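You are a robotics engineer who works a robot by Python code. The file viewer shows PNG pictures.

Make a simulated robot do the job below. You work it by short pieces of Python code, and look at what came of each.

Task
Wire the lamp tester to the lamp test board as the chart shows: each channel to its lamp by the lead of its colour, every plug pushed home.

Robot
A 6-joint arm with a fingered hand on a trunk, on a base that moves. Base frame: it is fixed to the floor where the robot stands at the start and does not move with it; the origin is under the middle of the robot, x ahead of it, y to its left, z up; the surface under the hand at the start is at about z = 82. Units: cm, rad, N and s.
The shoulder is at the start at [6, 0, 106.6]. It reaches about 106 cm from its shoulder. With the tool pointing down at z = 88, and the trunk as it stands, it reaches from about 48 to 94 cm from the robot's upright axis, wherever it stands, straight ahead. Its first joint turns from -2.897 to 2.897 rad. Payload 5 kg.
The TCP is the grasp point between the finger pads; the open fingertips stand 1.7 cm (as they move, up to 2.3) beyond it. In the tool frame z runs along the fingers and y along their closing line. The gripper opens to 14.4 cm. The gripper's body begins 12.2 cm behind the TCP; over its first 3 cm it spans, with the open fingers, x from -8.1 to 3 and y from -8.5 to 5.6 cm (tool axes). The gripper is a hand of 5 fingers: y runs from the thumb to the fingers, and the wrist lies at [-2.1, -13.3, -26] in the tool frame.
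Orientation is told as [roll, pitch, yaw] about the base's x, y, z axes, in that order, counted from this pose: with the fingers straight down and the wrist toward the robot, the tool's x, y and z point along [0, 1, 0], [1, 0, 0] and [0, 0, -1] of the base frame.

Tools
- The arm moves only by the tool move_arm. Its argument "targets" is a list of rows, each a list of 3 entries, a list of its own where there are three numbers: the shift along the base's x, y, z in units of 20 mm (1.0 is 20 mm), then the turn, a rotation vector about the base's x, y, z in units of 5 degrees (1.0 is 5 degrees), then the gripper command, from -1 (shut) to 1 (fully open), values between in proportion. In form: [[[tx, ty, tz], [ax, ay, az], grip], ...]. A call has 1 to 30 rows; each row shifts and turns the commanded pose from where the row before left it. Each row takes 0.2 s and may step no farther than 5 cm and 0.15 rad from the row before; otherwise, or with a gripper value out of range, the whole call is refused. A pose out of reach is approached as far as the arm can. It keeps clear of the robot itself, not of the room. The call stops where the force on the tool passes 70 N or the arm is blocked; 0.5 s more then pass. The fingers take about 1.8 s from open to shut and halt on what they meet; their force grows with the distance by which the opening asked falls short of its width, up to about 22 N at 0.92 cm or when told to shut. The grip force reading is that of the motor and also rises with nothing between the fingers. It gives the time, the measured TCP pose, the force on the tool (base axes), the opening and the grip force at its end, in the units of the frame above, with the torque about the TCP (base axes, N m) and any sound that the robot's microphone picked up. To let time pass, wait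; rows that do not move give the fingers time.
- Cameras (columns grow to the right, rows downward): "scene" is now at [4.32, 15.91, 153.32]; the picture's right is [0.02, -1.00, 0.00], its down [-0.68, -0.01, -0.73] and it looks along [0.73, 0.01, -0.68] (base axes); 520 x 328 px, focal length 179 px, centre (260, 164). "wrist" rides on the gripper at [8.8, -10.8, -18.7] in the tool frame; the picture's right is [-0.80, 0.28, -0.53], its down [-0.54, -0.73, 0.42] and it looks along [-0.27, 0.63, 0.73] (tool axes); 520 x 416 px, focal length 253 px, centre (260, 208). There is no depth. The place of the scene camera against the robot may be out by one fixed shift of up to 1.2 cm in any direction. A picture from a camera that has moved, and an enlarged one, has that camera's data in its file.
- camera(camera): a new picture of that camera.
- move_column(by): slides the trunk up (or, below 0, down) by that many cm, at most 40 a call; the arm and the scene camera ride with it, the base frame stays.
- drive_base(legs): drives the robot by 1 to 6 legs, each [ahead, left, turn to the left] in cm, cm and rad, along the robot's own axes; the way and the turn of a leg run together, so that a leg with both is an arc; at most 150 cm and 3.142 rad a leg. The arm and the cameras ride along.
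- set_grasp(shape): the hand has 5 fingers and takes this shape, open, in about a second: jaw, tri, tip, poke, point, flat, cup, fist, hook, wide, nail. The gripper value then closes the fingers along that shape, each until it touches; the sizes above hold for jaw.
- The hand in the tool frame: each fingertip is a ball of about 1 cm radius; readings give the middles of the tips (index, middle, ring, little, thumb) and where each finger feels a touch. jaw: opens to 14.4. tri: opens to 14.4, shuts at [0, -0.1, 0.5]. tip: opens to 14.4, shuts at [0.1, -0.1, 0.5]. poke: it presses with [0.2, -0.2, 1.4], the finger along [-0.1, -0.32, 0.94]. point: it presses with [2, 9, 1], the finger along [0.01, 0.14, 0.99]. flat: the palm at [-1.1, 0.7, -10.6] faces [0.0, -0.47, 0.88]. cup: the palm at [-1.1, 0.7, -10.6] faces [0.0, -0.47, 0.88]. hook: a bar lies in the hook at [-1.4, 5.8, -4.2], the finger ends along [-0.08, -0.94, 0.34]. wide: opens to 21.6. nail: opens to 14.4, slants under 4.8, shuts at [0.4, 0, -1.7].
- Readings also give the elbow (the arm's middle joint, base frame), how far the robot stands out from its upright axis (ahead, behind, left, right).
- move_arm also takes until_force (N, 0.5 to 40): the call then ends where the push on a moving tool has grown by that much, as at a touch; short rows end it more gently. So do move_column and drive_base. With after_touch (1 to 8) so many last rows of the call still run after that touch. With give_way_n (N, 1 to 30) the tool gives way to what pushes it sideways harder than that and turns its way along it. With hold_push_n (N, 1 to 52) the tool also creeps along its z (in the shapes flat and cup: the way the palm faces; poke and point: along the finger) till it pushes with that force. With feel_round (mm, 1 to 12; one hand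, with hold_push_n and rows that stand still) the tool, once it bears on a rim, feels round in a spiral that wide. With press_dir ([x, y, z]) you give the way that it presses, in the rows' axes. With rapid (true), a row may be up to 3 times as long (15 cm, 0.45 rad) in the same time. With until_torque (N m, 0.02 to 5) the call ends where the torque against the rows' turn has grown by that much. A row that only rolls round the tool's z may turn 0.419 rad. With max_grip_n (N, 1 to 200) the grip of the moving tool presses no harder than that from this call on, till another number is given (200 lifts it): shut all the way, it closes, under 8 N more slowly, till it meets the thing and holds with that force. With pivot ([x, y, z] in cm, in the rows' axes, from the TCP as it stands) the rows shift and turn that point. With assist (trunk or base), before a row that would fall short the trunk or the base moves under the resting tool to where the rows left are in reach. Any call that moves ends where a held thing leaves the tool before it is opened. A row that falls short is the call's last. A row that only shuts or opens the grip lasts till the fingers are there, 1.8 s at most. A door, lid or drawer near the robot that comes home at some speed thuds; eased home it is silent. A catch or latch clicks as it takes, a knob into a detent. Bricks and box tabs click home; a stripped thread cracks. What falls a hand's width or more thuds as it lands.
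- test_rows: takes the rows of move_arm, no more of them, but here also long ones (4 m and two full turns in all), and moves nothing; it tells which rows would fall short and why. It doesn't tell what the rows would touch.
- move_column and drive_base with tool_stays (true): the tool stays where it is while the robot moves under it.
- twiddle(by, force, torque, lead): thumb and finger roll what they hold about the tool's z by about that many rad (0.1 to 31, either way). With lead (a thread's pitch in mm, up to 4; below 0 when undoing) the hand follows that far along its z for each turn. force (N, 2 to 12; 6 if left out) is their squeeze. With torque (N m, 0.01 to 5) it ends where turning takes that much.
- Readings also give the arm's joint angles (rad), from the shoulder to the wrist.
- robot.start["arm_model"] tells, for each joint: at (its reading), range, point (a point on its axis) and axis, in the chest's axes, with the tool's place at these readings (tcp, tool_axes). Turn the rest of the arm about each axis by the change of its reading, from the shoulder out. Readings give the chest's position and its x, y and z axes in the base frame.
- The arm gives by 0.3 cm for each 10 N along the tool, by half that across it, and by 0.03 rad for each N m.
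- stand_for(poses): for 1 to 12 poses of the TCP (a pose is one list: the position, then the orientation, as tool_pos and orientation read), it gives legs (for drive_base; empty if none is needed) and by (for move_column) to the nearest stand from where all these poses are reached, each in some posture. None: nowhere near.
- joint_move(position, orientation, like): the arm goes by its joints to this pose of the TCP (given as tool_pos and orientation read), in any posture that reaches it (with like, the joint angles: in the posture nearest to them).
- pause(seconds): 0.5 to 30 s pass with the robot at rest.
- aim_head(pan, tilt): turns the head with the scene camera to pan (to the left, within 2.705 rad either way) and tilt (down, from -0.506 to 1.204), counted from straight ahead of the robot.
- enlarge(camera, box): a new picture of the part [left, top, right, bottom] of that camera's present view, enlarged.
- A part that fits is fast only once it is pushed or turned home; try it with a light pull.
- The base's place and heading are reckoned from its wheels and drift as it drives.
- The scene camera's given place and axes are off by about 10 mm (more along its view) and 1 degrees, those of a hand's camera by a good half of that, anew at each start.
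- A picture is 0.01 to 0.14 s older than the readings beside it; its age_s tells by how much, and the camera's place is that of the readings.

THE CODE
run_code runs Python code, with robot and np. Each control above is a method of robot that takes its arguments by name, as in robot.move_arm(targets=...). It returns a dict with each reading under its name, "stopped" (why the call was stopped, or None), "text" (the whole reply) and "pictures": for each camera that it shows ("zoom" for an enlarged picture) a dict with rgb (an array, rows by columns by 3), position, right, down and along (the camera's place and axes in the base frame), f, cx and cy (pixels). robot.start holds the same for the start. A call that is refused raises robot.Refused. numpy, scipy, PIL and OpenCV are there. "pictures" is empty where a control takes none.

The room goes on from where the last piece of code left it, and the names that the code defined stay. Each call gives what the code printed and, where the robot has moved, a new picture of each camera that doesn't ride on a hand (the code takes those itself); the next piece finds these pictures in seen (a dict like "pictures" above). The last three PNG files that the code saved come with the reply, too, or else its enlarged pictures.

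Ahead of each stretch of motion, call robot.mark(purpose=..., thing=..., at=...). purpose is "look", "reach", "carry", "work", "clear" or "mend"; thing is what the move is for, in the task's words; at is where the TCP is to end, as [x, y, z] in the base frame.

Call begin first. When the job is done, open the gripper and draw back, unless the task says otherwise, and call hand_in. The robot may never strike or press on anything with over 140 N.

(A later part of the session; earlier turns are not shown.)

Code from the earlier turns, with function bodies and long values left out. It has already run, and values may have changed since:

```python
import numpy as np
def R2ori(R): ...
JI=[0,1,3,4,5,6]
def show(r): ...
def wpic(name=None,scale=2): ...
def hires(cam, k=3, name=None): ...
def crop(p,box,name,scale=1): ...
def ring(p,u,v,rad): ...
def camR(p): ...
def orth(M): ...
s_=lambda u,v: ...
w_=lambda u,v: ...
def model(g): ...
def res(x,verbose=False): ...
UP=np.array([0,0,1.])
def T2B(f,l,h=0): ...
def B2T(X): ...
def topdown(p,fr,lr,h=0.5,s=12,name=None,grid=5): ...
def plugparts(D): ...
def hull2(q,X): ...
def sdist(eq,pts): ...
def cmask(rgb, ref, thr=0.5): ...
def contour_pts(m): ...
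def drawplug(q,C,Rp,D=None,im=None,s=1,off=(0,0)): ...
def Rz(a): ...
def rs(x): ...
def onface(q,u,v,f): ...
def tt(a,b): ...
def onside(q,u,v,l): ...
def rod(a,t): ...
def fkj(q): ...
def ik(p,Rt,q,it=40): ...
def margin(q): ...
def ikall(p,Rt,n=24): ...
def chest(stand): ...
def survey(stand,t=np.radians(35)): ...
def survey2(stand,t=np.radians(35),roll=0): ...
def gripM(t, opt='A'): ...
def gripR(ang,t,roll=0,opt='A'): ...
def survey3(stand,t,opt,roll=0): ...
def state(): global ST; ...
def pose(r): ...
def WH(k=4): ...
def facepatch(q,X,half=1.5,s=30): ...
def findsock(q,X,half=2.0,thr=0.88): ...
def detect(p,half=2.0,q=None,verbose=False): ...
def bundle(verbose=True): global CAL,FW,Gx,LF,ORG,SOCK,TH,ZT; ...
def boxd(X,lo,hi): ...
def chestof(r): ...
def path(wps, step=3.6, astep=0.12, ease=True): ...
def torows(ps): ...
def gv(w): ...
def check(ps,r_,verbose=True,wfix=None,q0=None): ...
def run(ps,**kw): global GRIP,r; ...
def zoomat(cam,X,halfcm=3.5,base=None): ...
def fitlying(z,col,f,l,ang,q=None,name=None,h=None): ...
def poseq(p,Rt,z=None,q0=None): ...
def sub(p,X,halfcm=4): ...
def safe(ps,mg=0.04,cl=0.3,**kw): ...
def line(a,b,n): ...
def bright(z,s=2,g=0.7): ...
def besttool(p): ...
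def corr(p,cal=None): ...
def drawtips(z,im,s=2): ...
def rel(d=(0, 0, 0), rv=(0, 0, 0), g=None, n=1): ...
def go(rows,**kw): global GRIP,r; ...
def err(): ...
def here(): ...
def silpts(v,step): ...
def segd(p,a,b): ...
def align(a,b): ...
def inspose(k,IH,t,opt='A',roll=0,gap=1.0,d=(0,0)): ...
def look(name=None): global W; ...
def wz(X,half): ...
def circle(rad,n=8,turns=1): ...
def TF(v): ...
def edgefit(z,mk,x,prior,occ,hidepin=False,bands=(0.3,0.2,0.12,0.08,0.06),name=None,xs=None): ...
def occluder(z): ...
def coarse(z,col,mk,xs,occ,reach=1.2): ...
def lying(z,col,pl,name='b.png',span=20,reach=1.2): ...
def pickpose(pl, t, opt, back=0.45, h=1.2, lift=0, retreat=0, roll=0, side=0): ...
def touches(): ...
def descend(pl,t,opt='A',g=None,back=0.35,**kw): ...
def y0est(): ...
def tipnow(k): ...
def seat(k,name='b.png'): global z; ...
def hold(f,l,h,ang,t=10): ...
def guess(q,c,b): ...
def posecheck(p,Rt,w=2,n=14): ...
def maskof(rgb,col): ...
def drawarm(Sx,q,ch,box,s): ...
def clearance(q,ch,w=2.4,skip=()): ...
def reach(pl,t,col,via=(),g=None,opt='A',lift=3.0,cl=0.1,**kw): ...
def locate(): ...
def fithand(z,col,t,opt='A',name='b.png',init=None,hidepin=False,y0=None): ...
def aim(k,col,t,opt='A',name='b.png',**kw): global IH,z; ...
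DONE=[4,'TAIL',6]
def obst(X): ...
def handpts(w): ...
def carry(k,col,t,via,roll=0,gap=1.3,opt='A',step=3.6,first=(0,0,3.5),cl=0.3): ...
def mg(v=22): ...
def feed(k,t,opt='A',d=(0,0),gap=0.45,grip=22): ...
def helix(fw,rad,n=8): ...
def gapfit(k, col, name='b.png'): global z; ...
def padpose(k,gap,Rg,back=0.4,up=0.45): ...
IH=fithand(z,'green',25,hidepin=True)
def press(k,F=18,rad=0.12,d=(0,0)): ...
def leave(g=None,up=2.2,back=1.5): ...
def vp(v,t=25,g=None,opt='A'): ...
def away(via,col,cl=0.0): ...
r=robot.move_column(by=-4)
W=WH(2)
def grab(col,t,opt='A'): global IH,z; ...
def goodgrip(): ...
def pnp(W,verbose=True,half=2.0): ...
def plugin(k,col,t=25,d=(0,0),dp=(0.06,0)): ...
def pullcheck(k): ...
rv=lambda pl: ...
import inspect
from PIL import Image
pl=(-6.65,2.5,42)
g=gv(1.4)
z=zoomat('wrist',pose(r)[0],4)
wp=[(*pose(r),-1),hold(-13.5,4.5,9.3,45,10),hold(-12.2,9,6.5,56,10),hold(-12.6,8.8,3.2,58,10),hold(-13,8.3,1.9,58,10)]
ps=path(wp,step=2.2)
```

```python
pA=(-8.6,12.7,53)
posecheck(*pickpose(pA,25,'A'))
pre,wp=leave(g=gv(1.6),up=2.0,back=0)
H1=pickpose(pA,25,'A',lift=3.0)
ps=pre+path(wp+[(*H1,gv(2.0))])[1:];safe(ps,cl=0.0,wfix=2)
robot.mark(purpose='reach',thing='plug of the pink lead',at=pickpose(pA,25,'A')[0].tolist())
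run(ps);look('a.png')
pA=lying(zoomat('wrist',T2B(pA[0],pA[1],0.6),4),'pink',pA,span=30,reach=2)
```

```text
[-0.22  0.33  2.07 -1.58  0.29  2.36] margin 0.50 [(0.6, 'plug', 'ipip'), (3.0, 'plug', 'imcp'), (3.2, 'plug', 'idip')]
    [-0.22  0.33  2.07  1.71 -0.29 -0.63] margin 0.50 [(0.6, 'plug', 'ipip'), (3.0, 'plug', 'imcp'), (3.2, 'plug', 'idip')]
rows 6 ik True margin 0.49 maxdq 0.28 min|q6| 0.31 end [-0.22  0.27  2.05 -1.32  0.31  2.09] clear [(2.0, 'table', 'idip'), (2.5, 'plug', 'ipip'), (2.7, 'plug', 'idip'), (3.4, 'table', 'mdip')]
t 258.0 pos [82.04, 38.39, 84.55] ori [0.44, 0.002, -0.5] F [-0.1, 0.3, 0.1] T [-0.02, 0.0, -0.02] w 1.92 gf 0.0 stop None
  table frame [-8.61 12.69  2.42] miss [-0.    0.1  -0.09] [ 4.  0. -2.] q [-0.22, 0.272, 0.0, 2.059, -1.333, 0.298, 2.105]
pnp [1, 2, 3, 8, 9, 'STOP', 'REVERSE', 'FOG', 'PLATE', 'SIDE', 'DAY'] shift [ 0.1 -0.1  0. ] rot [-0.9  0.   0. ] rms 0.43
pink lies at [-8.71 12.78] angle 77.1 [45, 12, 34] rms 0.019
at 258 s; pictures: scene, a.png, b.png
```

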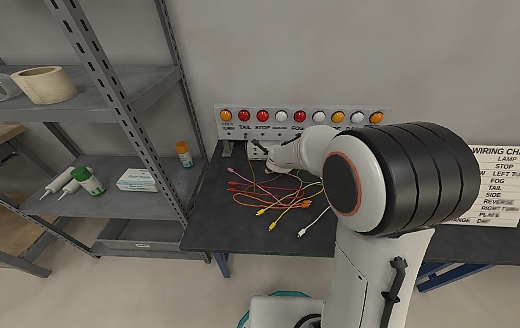

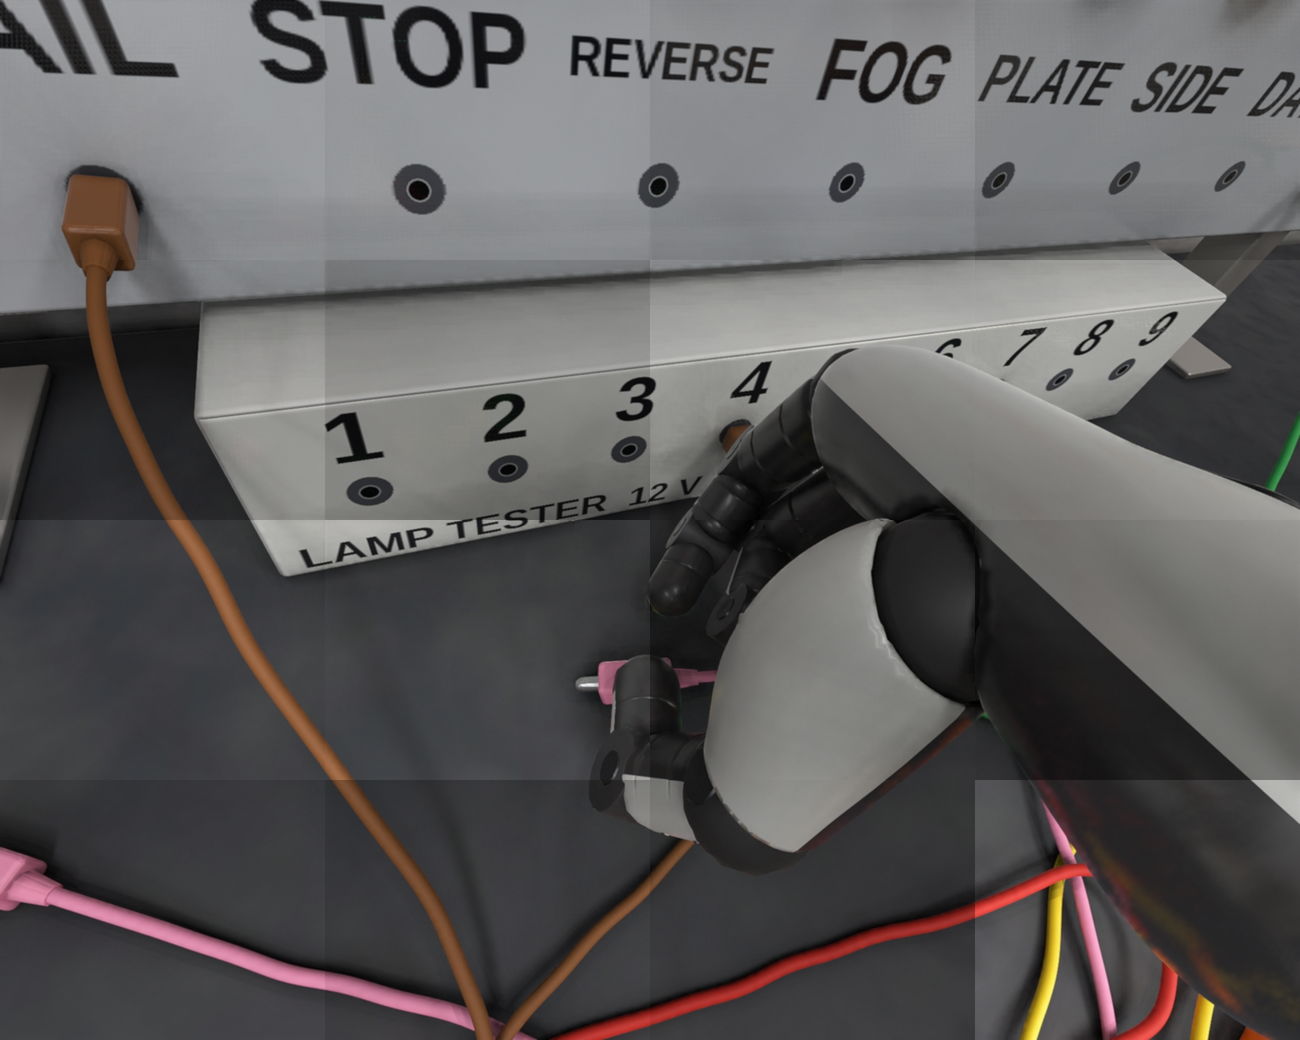

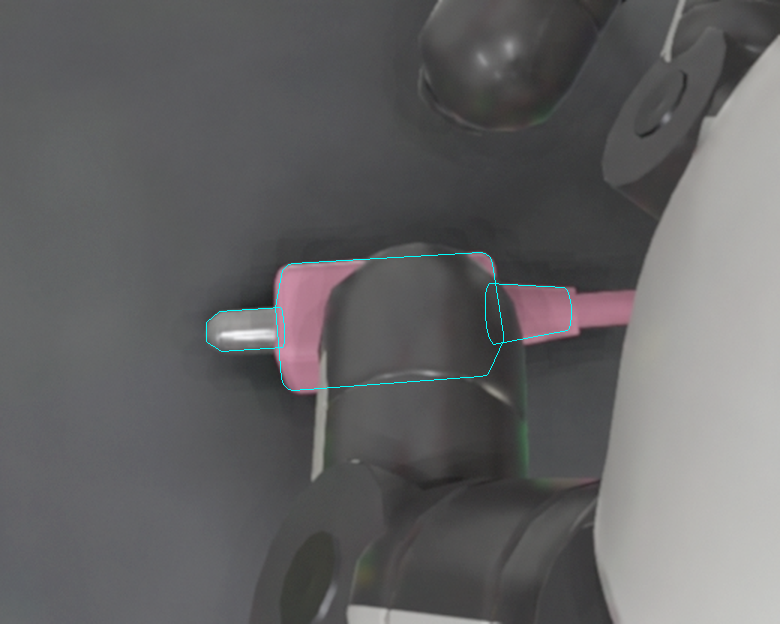

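```python
for a in (77,70,63):
  for t,ro in ((25,0),(20,0),(25,-8)):
    pl=(pA[0],pA[1],a);Pp,Rp=pickpose(pl,t,'A',roll=ro,back=0.4)
    print(a,t,ro);check(path([here(),(Pp+UP*1.3,Rp,gv(1.8)),(Pp,Rp,gv(1.8))]),r,wfix=1.8)
Pp,Rp=pickpose(pA,25,'A',back=0.4)
for k,v in handpts(1.8).items(): print(k,B2T(Pp+Rp@np.array(v[:3])),v[3])
```

```text
77 25 0
rows 5 ik True margin -0.12 maxdq 1.40 min|q6| 0.06 end [-0.06  0.36  2.02 -1.59 -0.17  2.18] clear [(1.2, 'table', 'idip'), (1.7, 'table', 'rpip'), (1.8, 'table', 'rdip'), (2.0, 'table', 'ldip')]
77 20 0
rows 5 ik True margin 0.52 maxdq 0.96 min|q6| 0.10 end [-0.1   0.35  2.    0.68  0.1  -0.26] clear [(1.3, 'table', 'idip'), (1.9, 'tester', 'ipip'), (2.1, 'plug', 'rpip'), (2.2, 'table', 'rpip')]
77 25 -8
rows 6 ik True margin -1.11 maxdq 0.90 min|q6| 0.11 end [-0.08  0.34  2.11 -3.69  0.26  4.03] clear [(1.8, 'table', 'idip'), (1.8, 'table', 'rdip'), (2.0, 'table', 'ldip'), (2.0, 'table', 'mdip')]
70 25 0
rows 4 ik True margin 0.13 maxdq 1.07 min|q6| 0.03 end [-0.11  0.34  2.05 -1.23 -0.04  1.87] clear [(1.2, 'table', 'idip'), (1.8, 'table', 'rdip'), (1.8, 'table', 'rpip'), (1.9, 'plug', 'ipip')]
70 20 0
rows 4 ik True margin 0.52 maxdq 0.52 min|q6| 0.09 end [-0.14  0.34  2.02 -0.71  0.09  1.26] clear [(1.3, 'table', 'idip'), (2.2, 'plug', 'ipip'), (2.2, 'table', 'rpip'), (2.3, 'table', 'mdip')]
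70 25 -8
rows 5 ik True margin -0.52 maxdq 0.61 min|q6| 0.17 end [-0.14  0.33  2.14 -3.04  0.25  3.52] clear [(1.8, 'table', 'idip'), (1.8, 'table', 'rdip'), (2.0, 'table', 'ldip'), (2.0, 'table', 'mdip')]
63 25 0
rows 3 ik True margin 0.50 maxdq 0.35 min|q6| 0.10 end [-0.16  0.33  2.07 -1.74  0.1   2.44] clear [(1.2, 'table', 'idip'), (1.5, 'plug', 'ipip'), (1.8, 'table', 'rdip'), (1.8, 'table', 'rpip')]
63 20 0
rows 4 ik True margin 0.52 maxdq 0.17 min|q6| 0.20 end [-0.19  0.34  2.03 -1.2   0.2   1.82] clear [(1.3, 'table', 'idip'), (1.7, 'plug', 'ipip'), (2.2, 'table', 'rpip'), (2.3, 'table', 'mdip')]
63 25 -8
rows 4 ik True margin -0.08 maxdq 0.49 min|q6| 0.25 end [-0.19  0.33  2.14 -2.5   0.31  3.08] clear [(1.8, 'table', 'idip'), (1.8, 'table', 'rdip'), (2.0, 'plug', 'ipip'), (2.0, 'table', 'ldip')]
itip [-6.88 12.04  1.13] 0.88
idip [-4.89 10.87  2.26] 1.05
ipip [-3.05  9.47  4.79] 1.1
imcp [-4.59  8.13  8.33] 1.5
ttip [-10.73  12.69   1.27] 0.97
tip [-13.57  12.84   1.59] 1.25
tmcp [-15.19  11.12   5.27] 1.5
tb [-15.08   9.39   8.36] 2.4
tb2 [-14.97   7.63  11.99] 2.8
mdip [-9.37  9.68  3.13] 1.1
mpip [-7.01  8.78  3.41] 1.1
rdip [-9.88  7.44  2.83] 1
rpip [-7.54  6.45  2.84] 1.1
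ldip [-10.61   5.6    3.02] 1
lpip [-8.62  3.99  3.05] 1.1
pe [-9.06  2.09  6.77] 1.8
pe2 [-14.13   2.32   9.66] 2.2
pb [-9.42  4.96 11.35] 3.5
cam [-19.24  14.96  20.72] 2.2
camarm [-19.39  10.69  19.54] 1.8
fl [-17.62   5.01  14.93] 5
fl2 [-20.92   4.04  18.56] 5.5
imid [-5.89 11.43  1.7 ] 0.95
tmid [-12.15  12.77   1.43] 1.05
at 258 s; pictures: none, as the robot has not moved
```

```python
pl=(pA[0],pA[1],65);g=gv(2.2)
ps=path([here(),(*pickpose(pl,22,'A',back=0.4,lift=1.5),g)]);safe(ps,wfix=2.2);run(ps)
descend(pl,22,g=g,back=0.4)
```

```text
rows 3 ik True margin 0.52 maxdq 0.22 min|q6| 0.14 end [-0.16  0.31  2.03 -1.01  0.14  1.63] clear [(1.9, 'plug', 'ipip'), (2.5, 'tester', 'ipip'), (2.7, 'table', 'idip'), (2.8, 'plug', 'idip')]
t 259.1 pos [81.86, 38.33, 83.08] ori [0.383, -0.004, -0.289] F [-0.5, -0.3, 0.5] T [-0.01, 0.01, -0.04] w 2.17 gf 0.1 stop None
  table frame [-8.8  12.66  0.95] miss [-0.08  0.01 -0.04] [-2. -4. -0.] q [-0.162, 0.298, 0.0, 2.044, -1.038, 0.138, 1.667]
rows 10 ik True margin 0.52 maxdq 0.08 min|q6| 0.12 end [-0.16  0.34  2.04 -1.38  0.12  2.02] clear [(0.7, 'table', 'idip'), (1.5, 'table', 'rdip'), (1.5, 'table', 'rpip'), (1.6, 'table', 'mdip')]
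t 261.8 pos [81.84, 38.29, 81.5] ori [0.383, -0.004, -0.29] F [0.1, 0.0, 1.3] T [-0.01, -0.02, -0.03] w 2.22 gf 0.1 stop stopped in row 10: the force on the tool changed by as much as was asked; the commanded pose now lies on the row's line, as far along as the tool got
  table frame [-8.82 12.62 -0.63] miss [-0.1  -0.03  0.43] [-2. -4. -1.] q [-0.161, 0.33, 0.0, 2.051, -1.368, 0.12, 2.007]
  pinch [-8.98 12.41  1.08] touches [(0, array([-7.76, 11.52, -0.03]))] [0.45, 2.06, -1.64] [0.28, -2.32, -1.78]
at 262 s; pictures: scene
```

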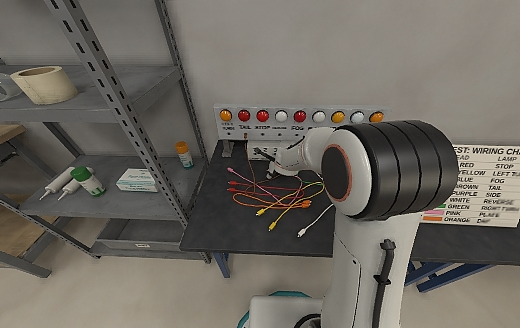

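```python
grab('pink',22);print(goodgrip(),r['gripper_width'],r['grasp_force'])
for ro in (8,12,17,22):
    A=inspose(8,IH,22,roll=ro,gap=-0.95);o,Rc=chestof(r)
    print(ro);posecheck(*A)
```

```text
t 262.9 pos [81.86, 38.29, 81.5] ori [0.383, -0.004, -0.29] F [0.2, -0.6, 0.8] T [-0.06, -0.01, 0.01] w 0.83 gf 21.6 stop None
  pinch [-8.96 12.41  1.08] tips [0.5, 1.2, -1.6] [0.35, -1.6, -1.77] touch [[0.39, 0.5, -1.64], None, None, None, [0.51, -0.72, -1.69]] ['mean force: [-0.37, 0.05, 0.68]']
  touches [(0, array([-8.46, 12.18,  1.04])), (4, array([-9.53, 12.78,  1.13]))]
in hand: centre [ 0.64 -0.12 -1.23] tip [ 2.73 -0.56 -0.33] roll,pitch,yaw [-0.5  1.2 11. ] [43, 29, 35] rms 0.023
True 0.83 21.6
8
    [ 0.06  0.6   1.49 -1.02  1.09  1.97] margin 1.03 [(-0.7, 'lamp', 'cam'), (-0.5, 'plug', 'tip'), (0.2, 'plug', 'tmid')]
    [ 0.06  0.6   1.49  2.72 -1.09 -0.58] margin 0.15 [(-0.7, 'lamp', 'cam'), (-0.5, 'plug', 'tip'), (0.2, 'plug', 'tmid')]
12
    [ 0.09  0.59  1.47 -0.92  1.07  1.91] margin 1.09 [(-0.4, 'lamp', 'cam'), (-0.2, 'plug', 'tip'), (0.2, 'tester', 'tip')]
    [ 0.09  0.59  1.48  2.8  -1.07 -0.66] margin 0.06 [(-0.4, 'lamp', 'cam'), (-0.2, 'plug', 'tip'), (0.2, 'tester', 'tip')]
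17
    [ 0.12  0.59  1.46 -0.79  1.05  1.82] margin 1.11 [(0.2, 'plug', 'tip'), (0.2, 'tester', 'tip'), (0.4, 'tester', 'tmid')]
    [ 0.12  0.59  1.46  2.91 -1.05 -0.76] margin -0.05 [(0.2, 'plug', 'tip'), (0.2, 'tester', 'tip'), (0.4, 'tester', 'tmid')]
22
    [ 0.16  0.59  1.44 -0.67  1.05  1.72] margin 1.13 [(0.2, 'tester', 'tip'), (0.4, 'tester', 'tmid'), (0.5, 'tester', 'ttip')]
    [ 0.16  0.59  1.44  3.04 -1.05 -0.86] margin -0.17 [(0.2, 'tester', 'tip'), (0.4, 'tester', 'tmid'), (0.5, 'tester', 'ttip')]
at 263 s; pictures: scene, b.png
```

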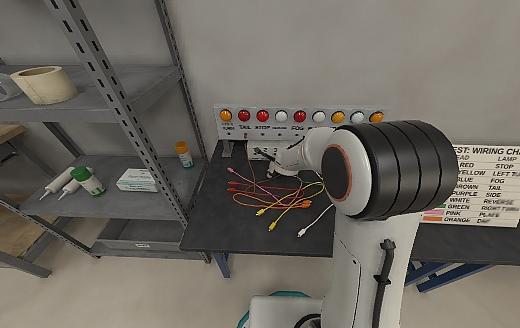

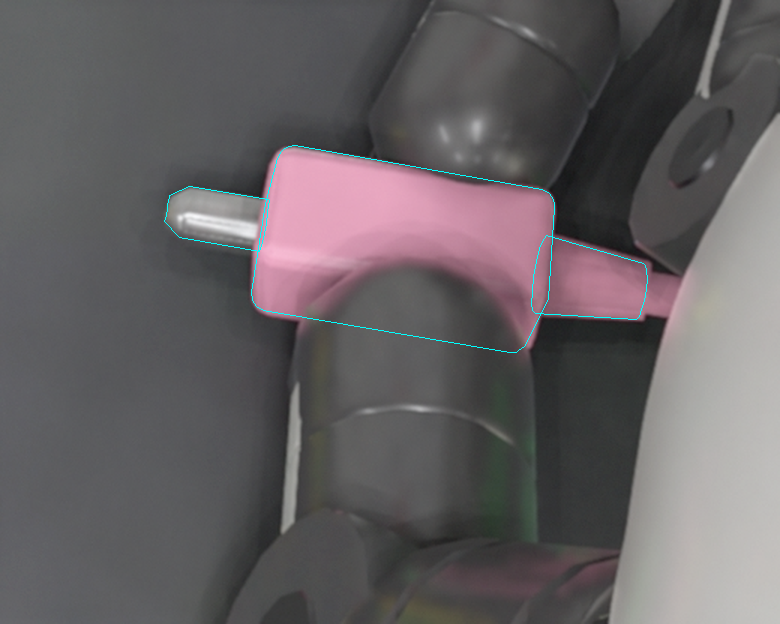

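```python
carry(8,'pink',22,[(-13,5,8,35,22,4),(-12,-8,9,2,22,13)],roll=18,gap=1.3,first=(-0.8,-0.5,3.5),cl=0.2)
```

```text
rows 16 ik True margin 0.47 maxdq 0.32 min|q6| 0.12 end [ 0.14  0.53  1.55 -0.77  1.01  1.83] clear [(0.6, 'plug', 'tip'), (1.1, 'table', 'idip'), (1.3, 'plug', 'tmid'), (1.9, 'table', 'rpip')]
  at home: closed [(0.3, 'plug', 'tip'), (0.3, 'tester', 'tip')] open [(0.2, 'tester', 'tip'), (0.3, 'plug', 'tip')] margin 1.11
t 266.8 pos [90.97, 11.53, 85.0] ori [0.344, 0.309, -1.628] F [-0.2, -0.3, -1.0] T [0.02, -0.05, -0.04] w 0.61 gf 9.7 stop None
  table frame [ -3.72 -15.19   2.87] miss [ 0.01  0.07 -0.07] [-1. -0. -3.] q [0.136, 0.52, 0.0, 1.559, -0.768, 1.009, 1.833]
  touch [[0.41, 0.49, -1.64], None, None, None, [0.43, -0.69, -1.71]]
pnp ['SIDE', 'DAY'] shift [ 0.08 -0.07  0.11] rot [-0.1 -0.2 -0.2] rms 0.07
in hand: centre [ 0.66 -0.11 -1.15] tip [ 2.78 -0.47 -0.28] roll,pitch,yaw [0.5 0.3 8.9] [44, 29, 34] rms 0.011
pin tip from socket (f,l,h) [-1.21 -0.11  0.05] axis yaw -2.5 pitch 0.3
at 272 s; pictures: scene, a.png, b.png
```

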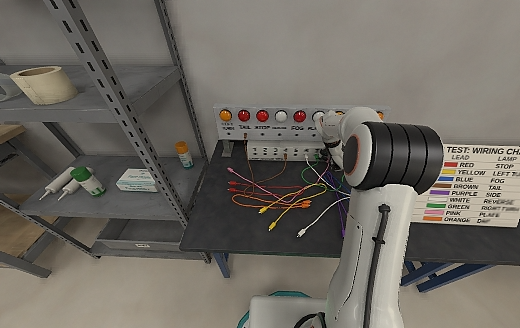

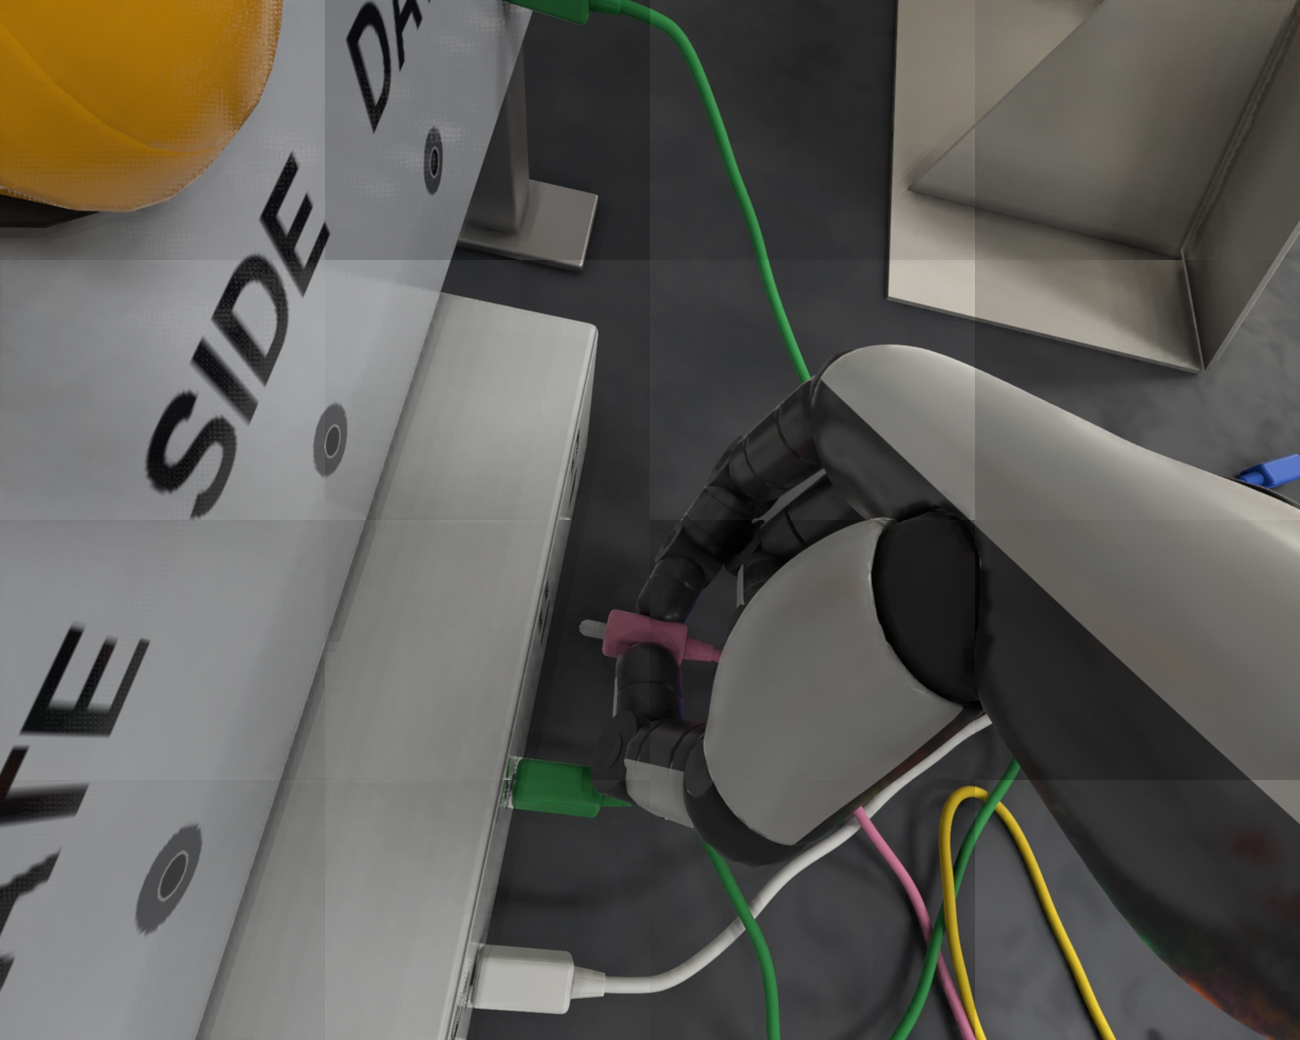

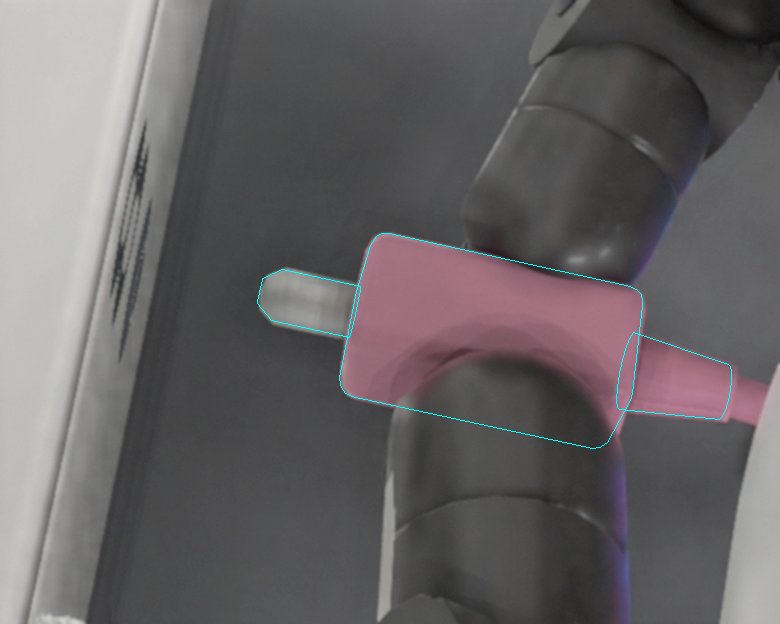

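```python
plugin(8,'pink',22)
```

```text
t 274.6 pos [92.22, 11.5, 85.05] ori [0.343, 0.31, -1.582] F [-0.6, 0.1, 0.3] T [0.03, -0.04, -0.02] w 0.68 gf 15.8 stop stopped in row 8: the force on the tool changed by as much as was asked; the commanded pose now lies on the row's line, as far along as the tool got
  pinch [ -2.75 -15.84   4.57] tips [0.5, 1.2, -1.6] [0.28, -1.6, -1.73] touch [[0.38, 0.53, -1.66], None, None, None, [0.38, -0.84, -1.72]] []
  tip at [ 0.09 -0.15 -0.04] F [-0.58  0.19  0.3 ]
t 277.4 pos [93.32, 11.79, 84.97] ori [0.344, 0.31, -1.587] F [-16.9, 0.7, 2.9] T [0.0, -0.23, -0.05] w 0.68 gf 20.9 stop None
  pinch [ -1.63 -15.72   4.49] tips [0.69, 1.11, -1.55] [0.15, -1.46, -1.91] touch [[0.55, 0.54, -1.41], None, None, None, [0.53, -0.87, -1.46]] ['mean force: [-16.77, 0.1, 2.64]', 'heard: snap']
  tip at [ 1.22 -0.04 -0.12] F [-16.61   3.18   2.9 ] SNAP
t 279.1 pos [92.94, 11.93, 85.04] ori [0.344, 0.306, -1.58] F [3.7, 2.9, 0.0] T [-0.04, 0.03, 0.06] w 0.59 gf 21.1 stop None
  pinch [ -1.98 -15.52   4.56] tips [0.74, 1.09, -1.71] [0.41, -1.57, -1.85] touch [[0.68, 0.49, -1.45], None, None, None, [0.58, -0.79, -1.51]] ['mean force: [0.29, 1.94, 0.3]']
  pull [4.09 2.32 0.  ] moved [-0.36  0.19  0.07]
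pnp ['SIDE', 'DAY'] shift [ 0.06 -0.12  0.03] rot [0.3 0.  0.1] rms 0.09
  gap 0.08 roll,pitch,yaw [ 1.2  0.4 -3. ] [44, 28, 0] rms 0.013
at 279 s; pictures: scene, b.png
```

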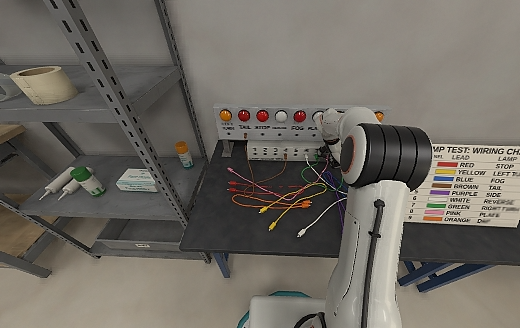

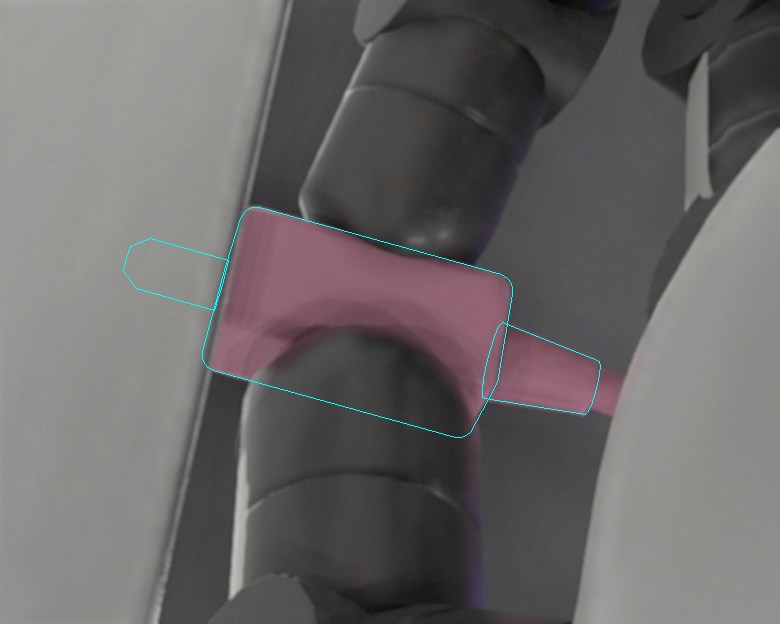

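```python
print(DONE)
S=hires('scene',6);topdown(S,(-50,8),(-45,45),s=14,name='s.png')
topdown(S,(-36,-10),(-16,20),s=36,name='td.png')
Image.fromarray(W['rgb']).resize((1300,1040),Image.LANCZOS).save('a.png')
```

```text
[4, 'TAIL', 6, 7, 'RIGHT', 8]
at 279 s; pictures: s.png, td.png, a.png
```

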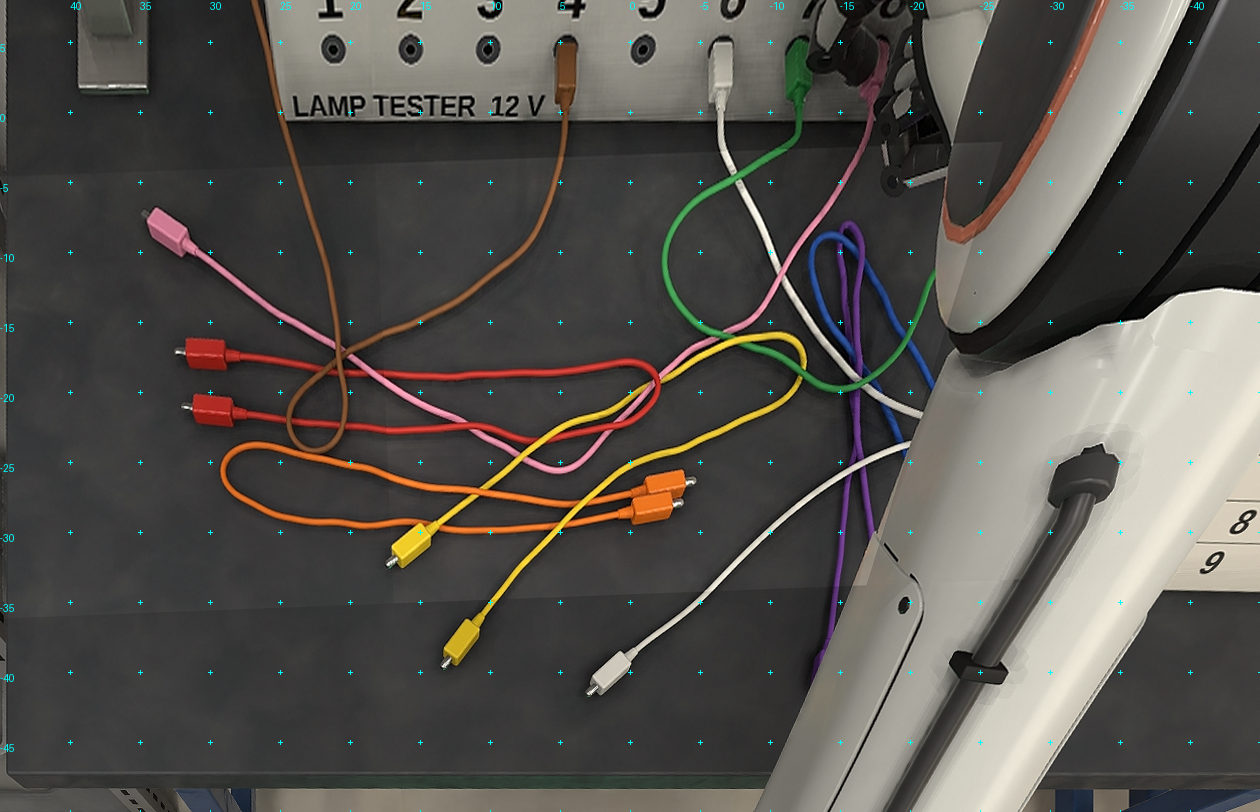

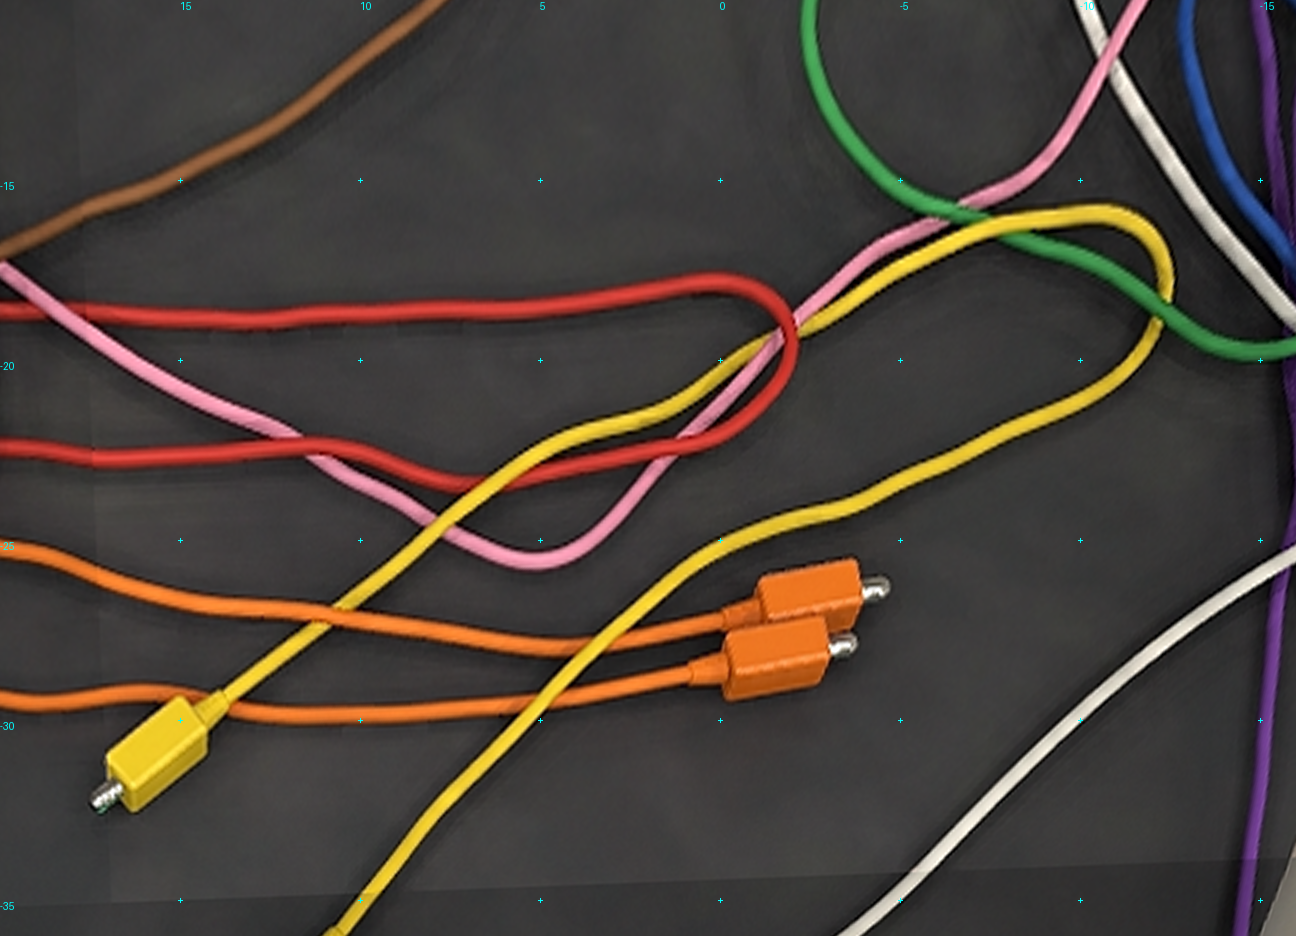

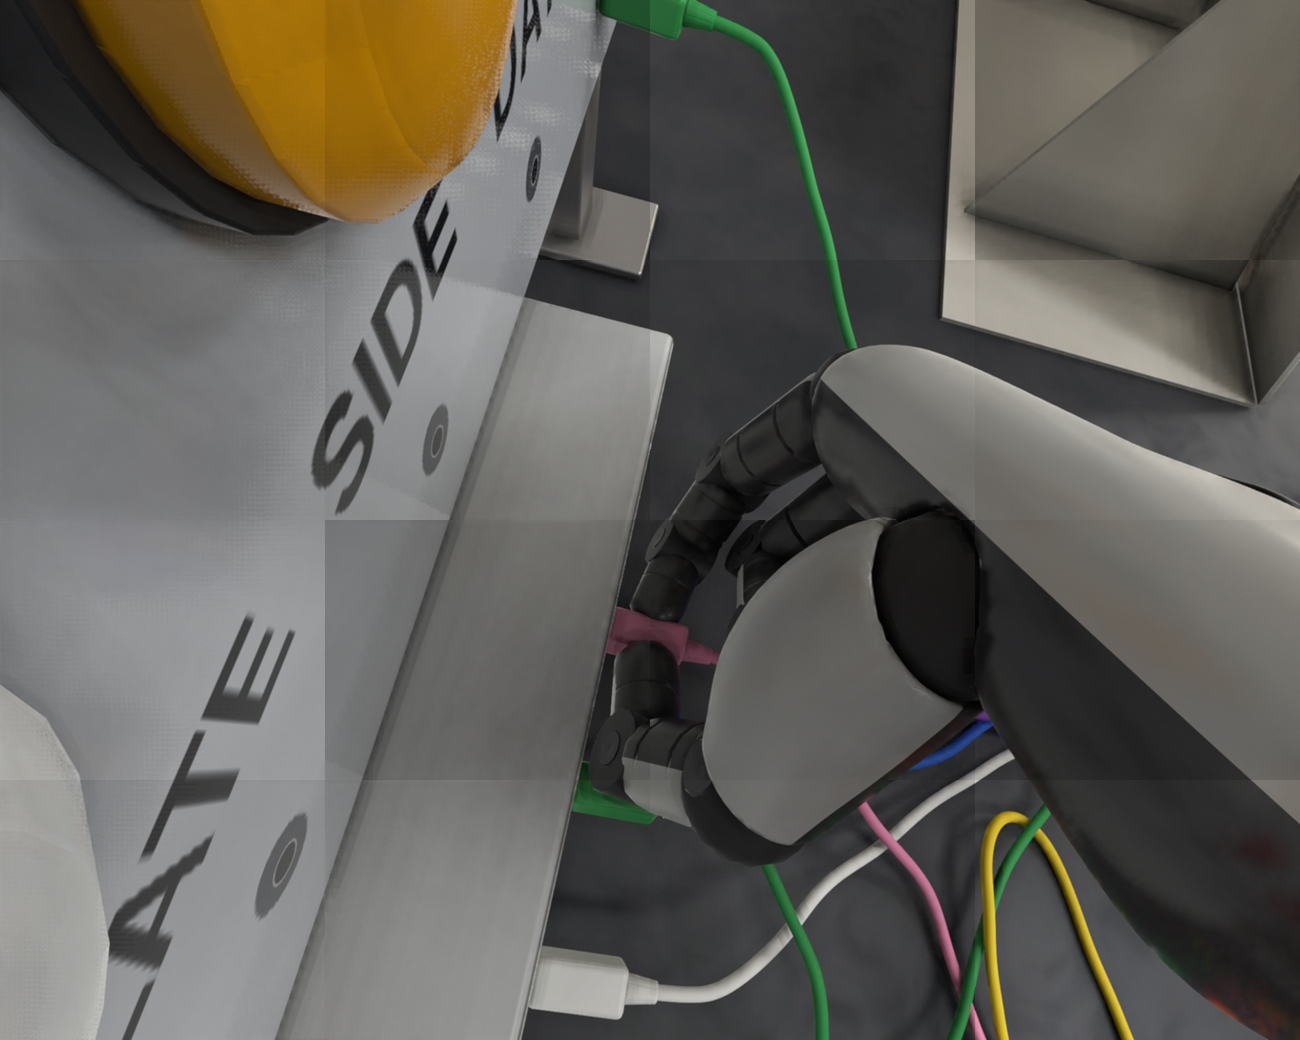

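```python
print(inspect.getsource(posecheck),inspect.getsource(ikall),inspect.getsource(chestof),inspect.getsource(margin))
print([ (j['range']) for j in robot.start['arm_model']['joints']] if 'joints' in robot.start['arm_model'] else robot.start['arm_model'])
for pl in [(-37.5,-27,198),(-37.5,-27,188),(-36.3,-30.7,205),(-40,-13.8,170),(-40,-18,187)]:
  for t,ro in ((25,0),(22,-6),(22,6)):
    print(pl,t,ro);posecheck(*pickpose(pl,t,'A',roll=ro))
```

```text
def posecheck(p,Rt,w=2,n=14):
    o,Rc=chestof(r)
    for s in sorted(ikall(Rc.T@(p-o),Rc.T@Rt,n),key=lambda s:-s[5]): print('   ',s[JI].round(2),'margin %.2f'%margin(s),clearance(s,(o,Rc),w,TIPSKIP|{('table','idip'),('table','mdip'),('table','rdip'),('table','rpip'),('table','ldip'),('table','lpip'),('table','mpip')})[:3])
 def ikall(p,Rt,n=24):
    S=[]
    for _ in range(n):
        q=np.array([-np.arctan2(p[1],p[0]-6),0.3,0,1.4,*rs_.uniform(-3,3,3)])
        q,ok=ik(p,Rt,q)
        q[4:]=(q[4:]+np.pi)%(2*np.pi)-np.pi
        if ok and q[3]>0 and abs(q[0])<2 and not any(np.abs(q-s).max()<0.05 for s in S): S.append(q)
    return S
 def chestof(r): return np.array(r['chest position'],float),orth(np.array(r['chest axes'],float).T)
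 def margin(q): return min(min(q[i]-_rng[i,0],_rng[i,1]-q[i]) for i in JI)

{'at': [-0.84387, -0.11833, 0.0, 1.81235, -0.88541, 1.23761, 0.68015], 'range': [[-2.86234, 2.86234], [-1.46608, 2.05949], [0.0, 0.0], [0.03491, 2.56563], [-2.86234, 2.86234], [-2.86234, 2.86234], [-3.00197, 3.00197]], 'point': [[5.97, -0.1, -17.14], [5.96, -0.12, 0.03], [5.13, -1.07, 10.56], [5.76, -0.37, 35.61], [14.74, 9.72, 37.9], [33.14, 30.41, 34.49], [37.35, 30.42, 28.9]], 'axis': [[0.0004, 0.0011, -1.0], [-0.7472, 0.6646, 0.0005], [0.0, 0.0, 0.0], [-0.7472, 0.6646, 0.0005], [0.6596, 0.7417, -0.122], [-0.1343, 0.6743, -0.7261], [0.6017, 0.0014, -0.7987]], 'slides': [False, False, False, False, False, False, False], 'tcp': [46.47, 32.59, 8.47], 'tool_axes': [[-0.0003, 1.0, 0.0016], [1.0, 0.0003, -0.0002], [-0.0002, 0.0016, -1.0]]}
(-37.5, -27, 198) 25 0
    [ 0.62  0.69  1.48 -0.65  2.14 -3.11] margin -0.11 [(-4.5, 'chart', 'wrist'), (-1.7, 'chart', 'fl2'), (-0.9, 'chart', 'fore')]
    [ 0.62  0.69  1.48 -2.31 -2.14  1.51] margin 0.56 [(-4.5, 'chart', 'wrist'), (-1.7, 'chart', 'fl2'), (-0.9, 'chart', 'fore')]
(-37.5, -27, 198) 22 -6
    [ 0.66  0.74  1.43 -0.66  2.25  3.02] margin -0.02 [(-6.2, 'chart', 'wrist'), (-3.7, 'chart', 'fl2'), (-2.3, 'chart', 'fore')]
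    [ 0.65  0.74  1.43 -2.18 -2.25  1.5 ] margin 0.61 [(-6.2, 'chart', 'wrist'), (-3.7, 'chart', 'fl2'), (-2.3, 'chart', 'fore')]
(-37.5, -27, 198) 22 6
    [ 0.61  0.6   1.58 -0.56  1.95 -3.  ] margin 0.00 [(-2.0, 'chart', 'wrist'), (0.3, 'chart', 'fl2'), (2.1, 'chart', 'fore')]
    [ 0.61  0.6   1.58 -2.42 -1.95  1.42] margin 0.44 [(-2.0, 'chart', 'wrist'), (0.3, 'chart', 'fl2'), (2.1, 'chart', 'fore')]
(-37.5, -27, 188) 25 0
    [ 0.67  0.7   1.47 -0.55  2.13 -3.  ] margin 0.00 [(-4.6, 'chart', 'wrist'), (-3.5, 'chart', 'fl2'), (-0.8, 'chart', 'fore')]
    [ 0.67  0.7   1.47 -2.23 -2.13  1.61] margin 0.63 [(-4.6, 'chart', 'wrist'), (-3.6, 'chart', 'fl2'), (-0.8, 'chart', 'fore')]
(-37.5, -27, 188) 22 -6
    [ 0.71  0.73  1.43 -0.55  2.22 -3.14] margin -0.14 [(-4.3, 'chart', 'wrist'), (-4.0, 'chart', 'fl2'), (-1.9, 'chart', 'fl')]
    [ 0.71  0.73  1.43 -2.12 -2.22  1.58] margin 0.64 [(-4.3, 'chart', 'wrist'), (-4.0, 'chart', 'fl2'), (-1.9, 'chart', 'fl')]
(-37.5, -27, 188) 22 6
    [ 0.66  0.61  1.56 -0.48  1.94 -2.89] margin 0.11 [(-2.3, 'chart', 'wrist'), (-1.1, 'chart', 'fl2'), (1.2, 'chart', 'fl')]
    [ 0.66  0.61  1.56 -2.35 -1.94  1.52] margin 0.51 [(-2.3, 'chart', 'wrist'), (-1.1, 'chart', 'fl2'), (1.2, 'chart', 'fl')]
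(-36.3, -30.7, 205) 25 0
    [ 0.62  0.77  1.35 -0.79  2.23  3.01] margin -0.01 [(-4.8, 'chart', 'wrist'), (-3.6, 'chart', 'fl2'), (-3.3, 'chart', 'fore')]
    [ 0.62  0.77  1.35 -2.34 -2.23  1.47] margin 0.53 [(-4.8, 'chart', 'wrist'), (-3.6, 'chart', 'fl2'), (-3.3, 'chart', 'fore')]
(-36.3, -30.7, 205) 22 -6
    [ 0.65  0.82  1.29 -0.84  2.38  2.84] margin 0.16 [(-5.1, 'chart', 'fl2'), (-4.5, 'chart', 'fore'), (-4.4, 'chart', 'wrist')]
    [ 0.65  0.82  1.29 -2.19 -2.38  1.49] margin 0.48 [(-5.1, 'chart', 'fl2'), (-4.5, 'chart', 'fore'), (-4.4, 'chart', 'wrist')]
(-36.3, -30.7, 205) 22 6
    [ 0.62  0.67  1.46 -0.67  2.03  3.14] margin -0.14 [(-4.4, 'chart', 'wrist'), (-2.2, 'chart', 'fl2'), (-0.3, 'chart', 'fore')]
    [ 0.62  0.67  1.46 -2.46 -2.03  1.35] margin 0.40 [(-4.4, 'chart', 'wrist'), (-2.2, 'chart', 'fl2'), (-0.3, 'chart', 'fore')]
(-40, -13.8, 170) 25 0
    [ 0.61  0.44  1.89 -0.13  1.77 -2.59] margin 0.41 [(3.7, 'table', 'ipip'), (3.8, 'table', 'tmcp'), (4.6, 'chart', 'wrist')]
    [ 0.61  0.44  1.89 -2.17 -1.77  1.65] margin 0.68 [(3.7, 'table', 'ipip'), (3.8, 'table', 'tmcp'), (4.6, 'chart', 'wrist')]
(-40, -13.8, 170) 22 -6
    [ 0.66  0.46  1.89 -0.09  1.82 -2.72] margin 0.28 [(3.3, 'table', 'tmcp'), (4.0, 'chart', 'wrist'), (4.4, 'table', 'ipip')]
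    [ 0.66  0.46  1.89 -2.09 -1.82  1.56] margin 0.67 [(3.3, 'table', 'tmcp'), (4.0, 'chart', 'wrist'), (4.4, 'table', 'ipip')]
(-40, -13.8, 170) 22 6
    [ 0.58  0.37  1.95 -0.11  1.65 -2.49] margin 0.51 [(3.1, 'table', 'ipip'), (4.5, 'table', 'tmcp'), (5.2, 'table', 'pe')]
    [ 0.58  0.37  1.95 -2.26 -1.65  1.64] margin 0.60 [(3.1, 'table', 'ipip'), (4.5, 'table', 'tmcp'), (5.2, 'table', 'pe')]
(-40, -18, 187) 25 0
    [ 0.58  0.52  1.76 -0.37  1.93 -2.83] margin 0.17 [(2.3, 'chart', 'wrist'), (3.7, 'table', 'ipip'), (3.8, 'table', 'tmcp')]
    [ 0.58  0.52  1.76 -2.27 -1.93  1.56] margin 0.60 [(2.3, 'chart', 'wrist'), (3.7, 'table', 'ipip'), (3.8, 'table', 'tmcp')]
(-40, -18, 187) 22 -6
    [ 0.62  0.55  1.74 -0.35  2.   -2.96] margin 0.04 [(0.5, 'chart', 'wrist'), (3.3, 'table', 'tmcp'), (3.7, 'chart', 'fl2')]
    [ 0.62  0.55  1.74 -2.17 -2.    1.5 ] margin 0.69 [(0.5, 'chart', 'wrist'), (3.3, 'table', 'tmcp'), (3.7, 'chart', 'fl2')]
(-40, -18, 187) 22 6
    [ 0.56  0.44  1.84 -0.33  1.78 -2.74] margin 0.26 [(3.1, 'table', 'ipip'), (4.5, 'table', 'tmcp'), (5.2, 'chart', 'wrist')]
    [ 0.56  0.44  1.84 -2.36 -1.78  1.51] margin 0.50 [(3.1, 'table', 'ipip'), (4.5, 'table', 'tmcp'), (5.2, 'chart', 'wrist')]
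at 279 s; pictures: none, as the robot has not moved
```

```python
for pl in [(-37.5,-27,198),(-37.5,-27,205)]:
  for t,ro in ((25,10),(25,14),(25,18),(18,8),(18,12),(12,6),(12,10),(5,5),(32,14),(32,20)):
    Pp,Rp=pickpose(pl,t,'A',roll=ro);o,Rc=chestof(r)
    q,ok=ik(Rc.T@(Pp-o),Rc.T@Rp,np.array([.6,.6,0,1.5,-.5,1.9,-2.9]))
    print(pl[2],t,ro,q[JI].round(2),[c for c in clearance(q,(o,Rc),2) if c[1]=='chart'][:2],[c for c in clearance(q,(o,Rc),2) if c[1]=='table' and c[2] not in ('itip','ttip','imid','tmid')][:2])
```

```text
198 25 10 [ 0.58  0.59  1.6  -0.58  1.91 -2.9 ] [(-0.6, 'chart', 'wrist'), (1.6, 'chart', 'fl2')] [(0.5, 'table', 'idip'), (1.2, 'table', 'tip')]
198 25 14 [ 0.56  0.55  1.64 -0.56  1.82 -2.82] [(1.1, 'chart', 'wrist'), (2.9, 'chart', 'fl2')] [(0.2, 'table', 'idip'), (1.1, 'table', 'rpip')]
198 25 18 [ 0.54  0.51  1.69 -0.56  1.74 -2.74] [(2.8, 'chart', 'wrist'), (4.3, 'chart', 'fl2')] [(-0.2, 'table', 'idip'), (0.9, 'table', 'rpip')]
198 18 8 [ 0.62  0.55  1.64 -0.49  1.85 -2.99] [(-0.3, 'chart', 'wrist'), (1.4, 'chart', 'fl2')] [(0.7, 'table', 'idip'), (1.1, 'table', 'tip')]
198 18 12 [ 0.6   0.5   1.69 -0.48  1.76 -2.92] [(1.4, 'chart', 'wrist'), (2.8, 'chart', 'fl2')] [(0.4, 'table', 'idip'), (1.4, 'table', 'tip')]
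198 12 6 [ 0.66  0.52  1.67 -0.42  1.83 -3.09] [(0.8, 'chart', 'wrist'), (1.7, 'chart', 'fl2')] [(0.9, 'table', 'idip'), (1.0, 'table', 'tip')]
198 12 10 [ 0.65  0.47  1.72 -0.4   1.73 -3.02] [(2.2, 'chart', 'wrist'), (3.1, 'chart', 'fl2')] [(0.6, 'table', 'idip'), (1.3, 'table', 'tip')]
198 5 5 [ 0.71  0.48  1.71 -0.33  1.78 -3.19] [(3.0, 'chart', 'fl2'), (3.1, 'chart', 'wrist')] [(1.0, 'table', 'idip'), (1.0, 'table', 'tip')]
198 32 14 [ 0.54  0.62  1.57 -0.66  1.93 -2.77] [(1.1, 'chart', 'wrist'), (2.9, 'chart', 'fl2')] [(0.1, 'table', 'idip'), (0.4, 'table', 'lpip')]
198 32 20 [ 0.51  0.57  1.64 -0.65  1.81 -2.65] [(3.3, 'chart', 'wrist'), (4.7, 'chart', 'fl2')] [(-0.4, 'table', 'idip'), (0.1, 'table', 'rpip')]
205 25 10 [ 0.55  0.57  1.62 -0.63  1.9  -2.97] [(1.2, 'chart', 'wrist'), (3.1, 'chart', 'fl2')] [(0.5, 'table', 'idip'), (1.2, 'table', 'tip')]
205 25 14 [ 0.53  0.53  1.67 -0.61  1.81 -2.89] [(2.8, 'chart', 'wrist'), (4.4, 'chart', 'fl2')] [(0.2, 'table', 'idip'), (1.1, 'table', 'rpip')]
205 25 18 [ 0.51  0.49  1.72 -0.59  1.72 -2.8 ] [(4.5, 'chart', 'wrist'), (5.2, 'chart', 'tip')] [(-0.1, 'table', 'idip'), (0.9, 'table', 'rpip')]
205 18 8 [ 0.59  0.54  1.65 -0.54  1.85 -3.07] [(0.5, 'chart', 'wrist'), (2.4, 'chart', 'fl2')] [(0.7, 'table', 'idip'), (1.1, 'table', 'tip')]
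205 18 12 [ 0.58  0.49  1.7  -0.52  1.76 -2.99] [(2.3, 'chart', 'wrist'), (3.8, 'chart', 'fl2')] [(0.4, 'table', 'idip'), (1.4, 'table', 'tip')]
205 12 6 [ 0.64  0.52  1.67 -0.47  1.84 -3.17] [(0.7, 'chart', 'wrist'), (2.1, 'chart', 'fl2')] [(0.9, 'table', 'idip'), (1.0, 'table', 'tip')]
205 12 10 [ 0.62  0.47  1.72 -0.45  1.74 -3.1 ] [(2.4, 'chart', 'wrist'), (3.6, 'chart', 'fl2')] [(0.6, 'table', 'idip'), (1.3, 'table', 'tip')]
205 5 5 [ 0.68  0.48  1.71 -0.39  1.8  -3.27] [(2.4, 'chart', 'wrist'), (2.9, 'chart', 'fl2')] [(1.0, 'table', 'idip'), (1.0, 'table', 'tip')]
205 32 14 [ 0.5   0.6   1.61 -0.7   1.91 -2.83] [(3.2, 'chart', 'wrist'), (4.7, 'chart', 'fl2')] [(0.1, 'table', 'idip'), (0.4, 'table', 'lpip')]
205 32 20 [ 0.48  0.54  1.68 -0.68  1.78 -2.7 ] [(5.3, 'chart', 'tip'), (5.3, 'chart', 'wrist')] [(-0.4, 'table', 'idip'), (0.1, 'table', 'rpip')]
at 279 s; pictures: none, as the robot has not moved
```

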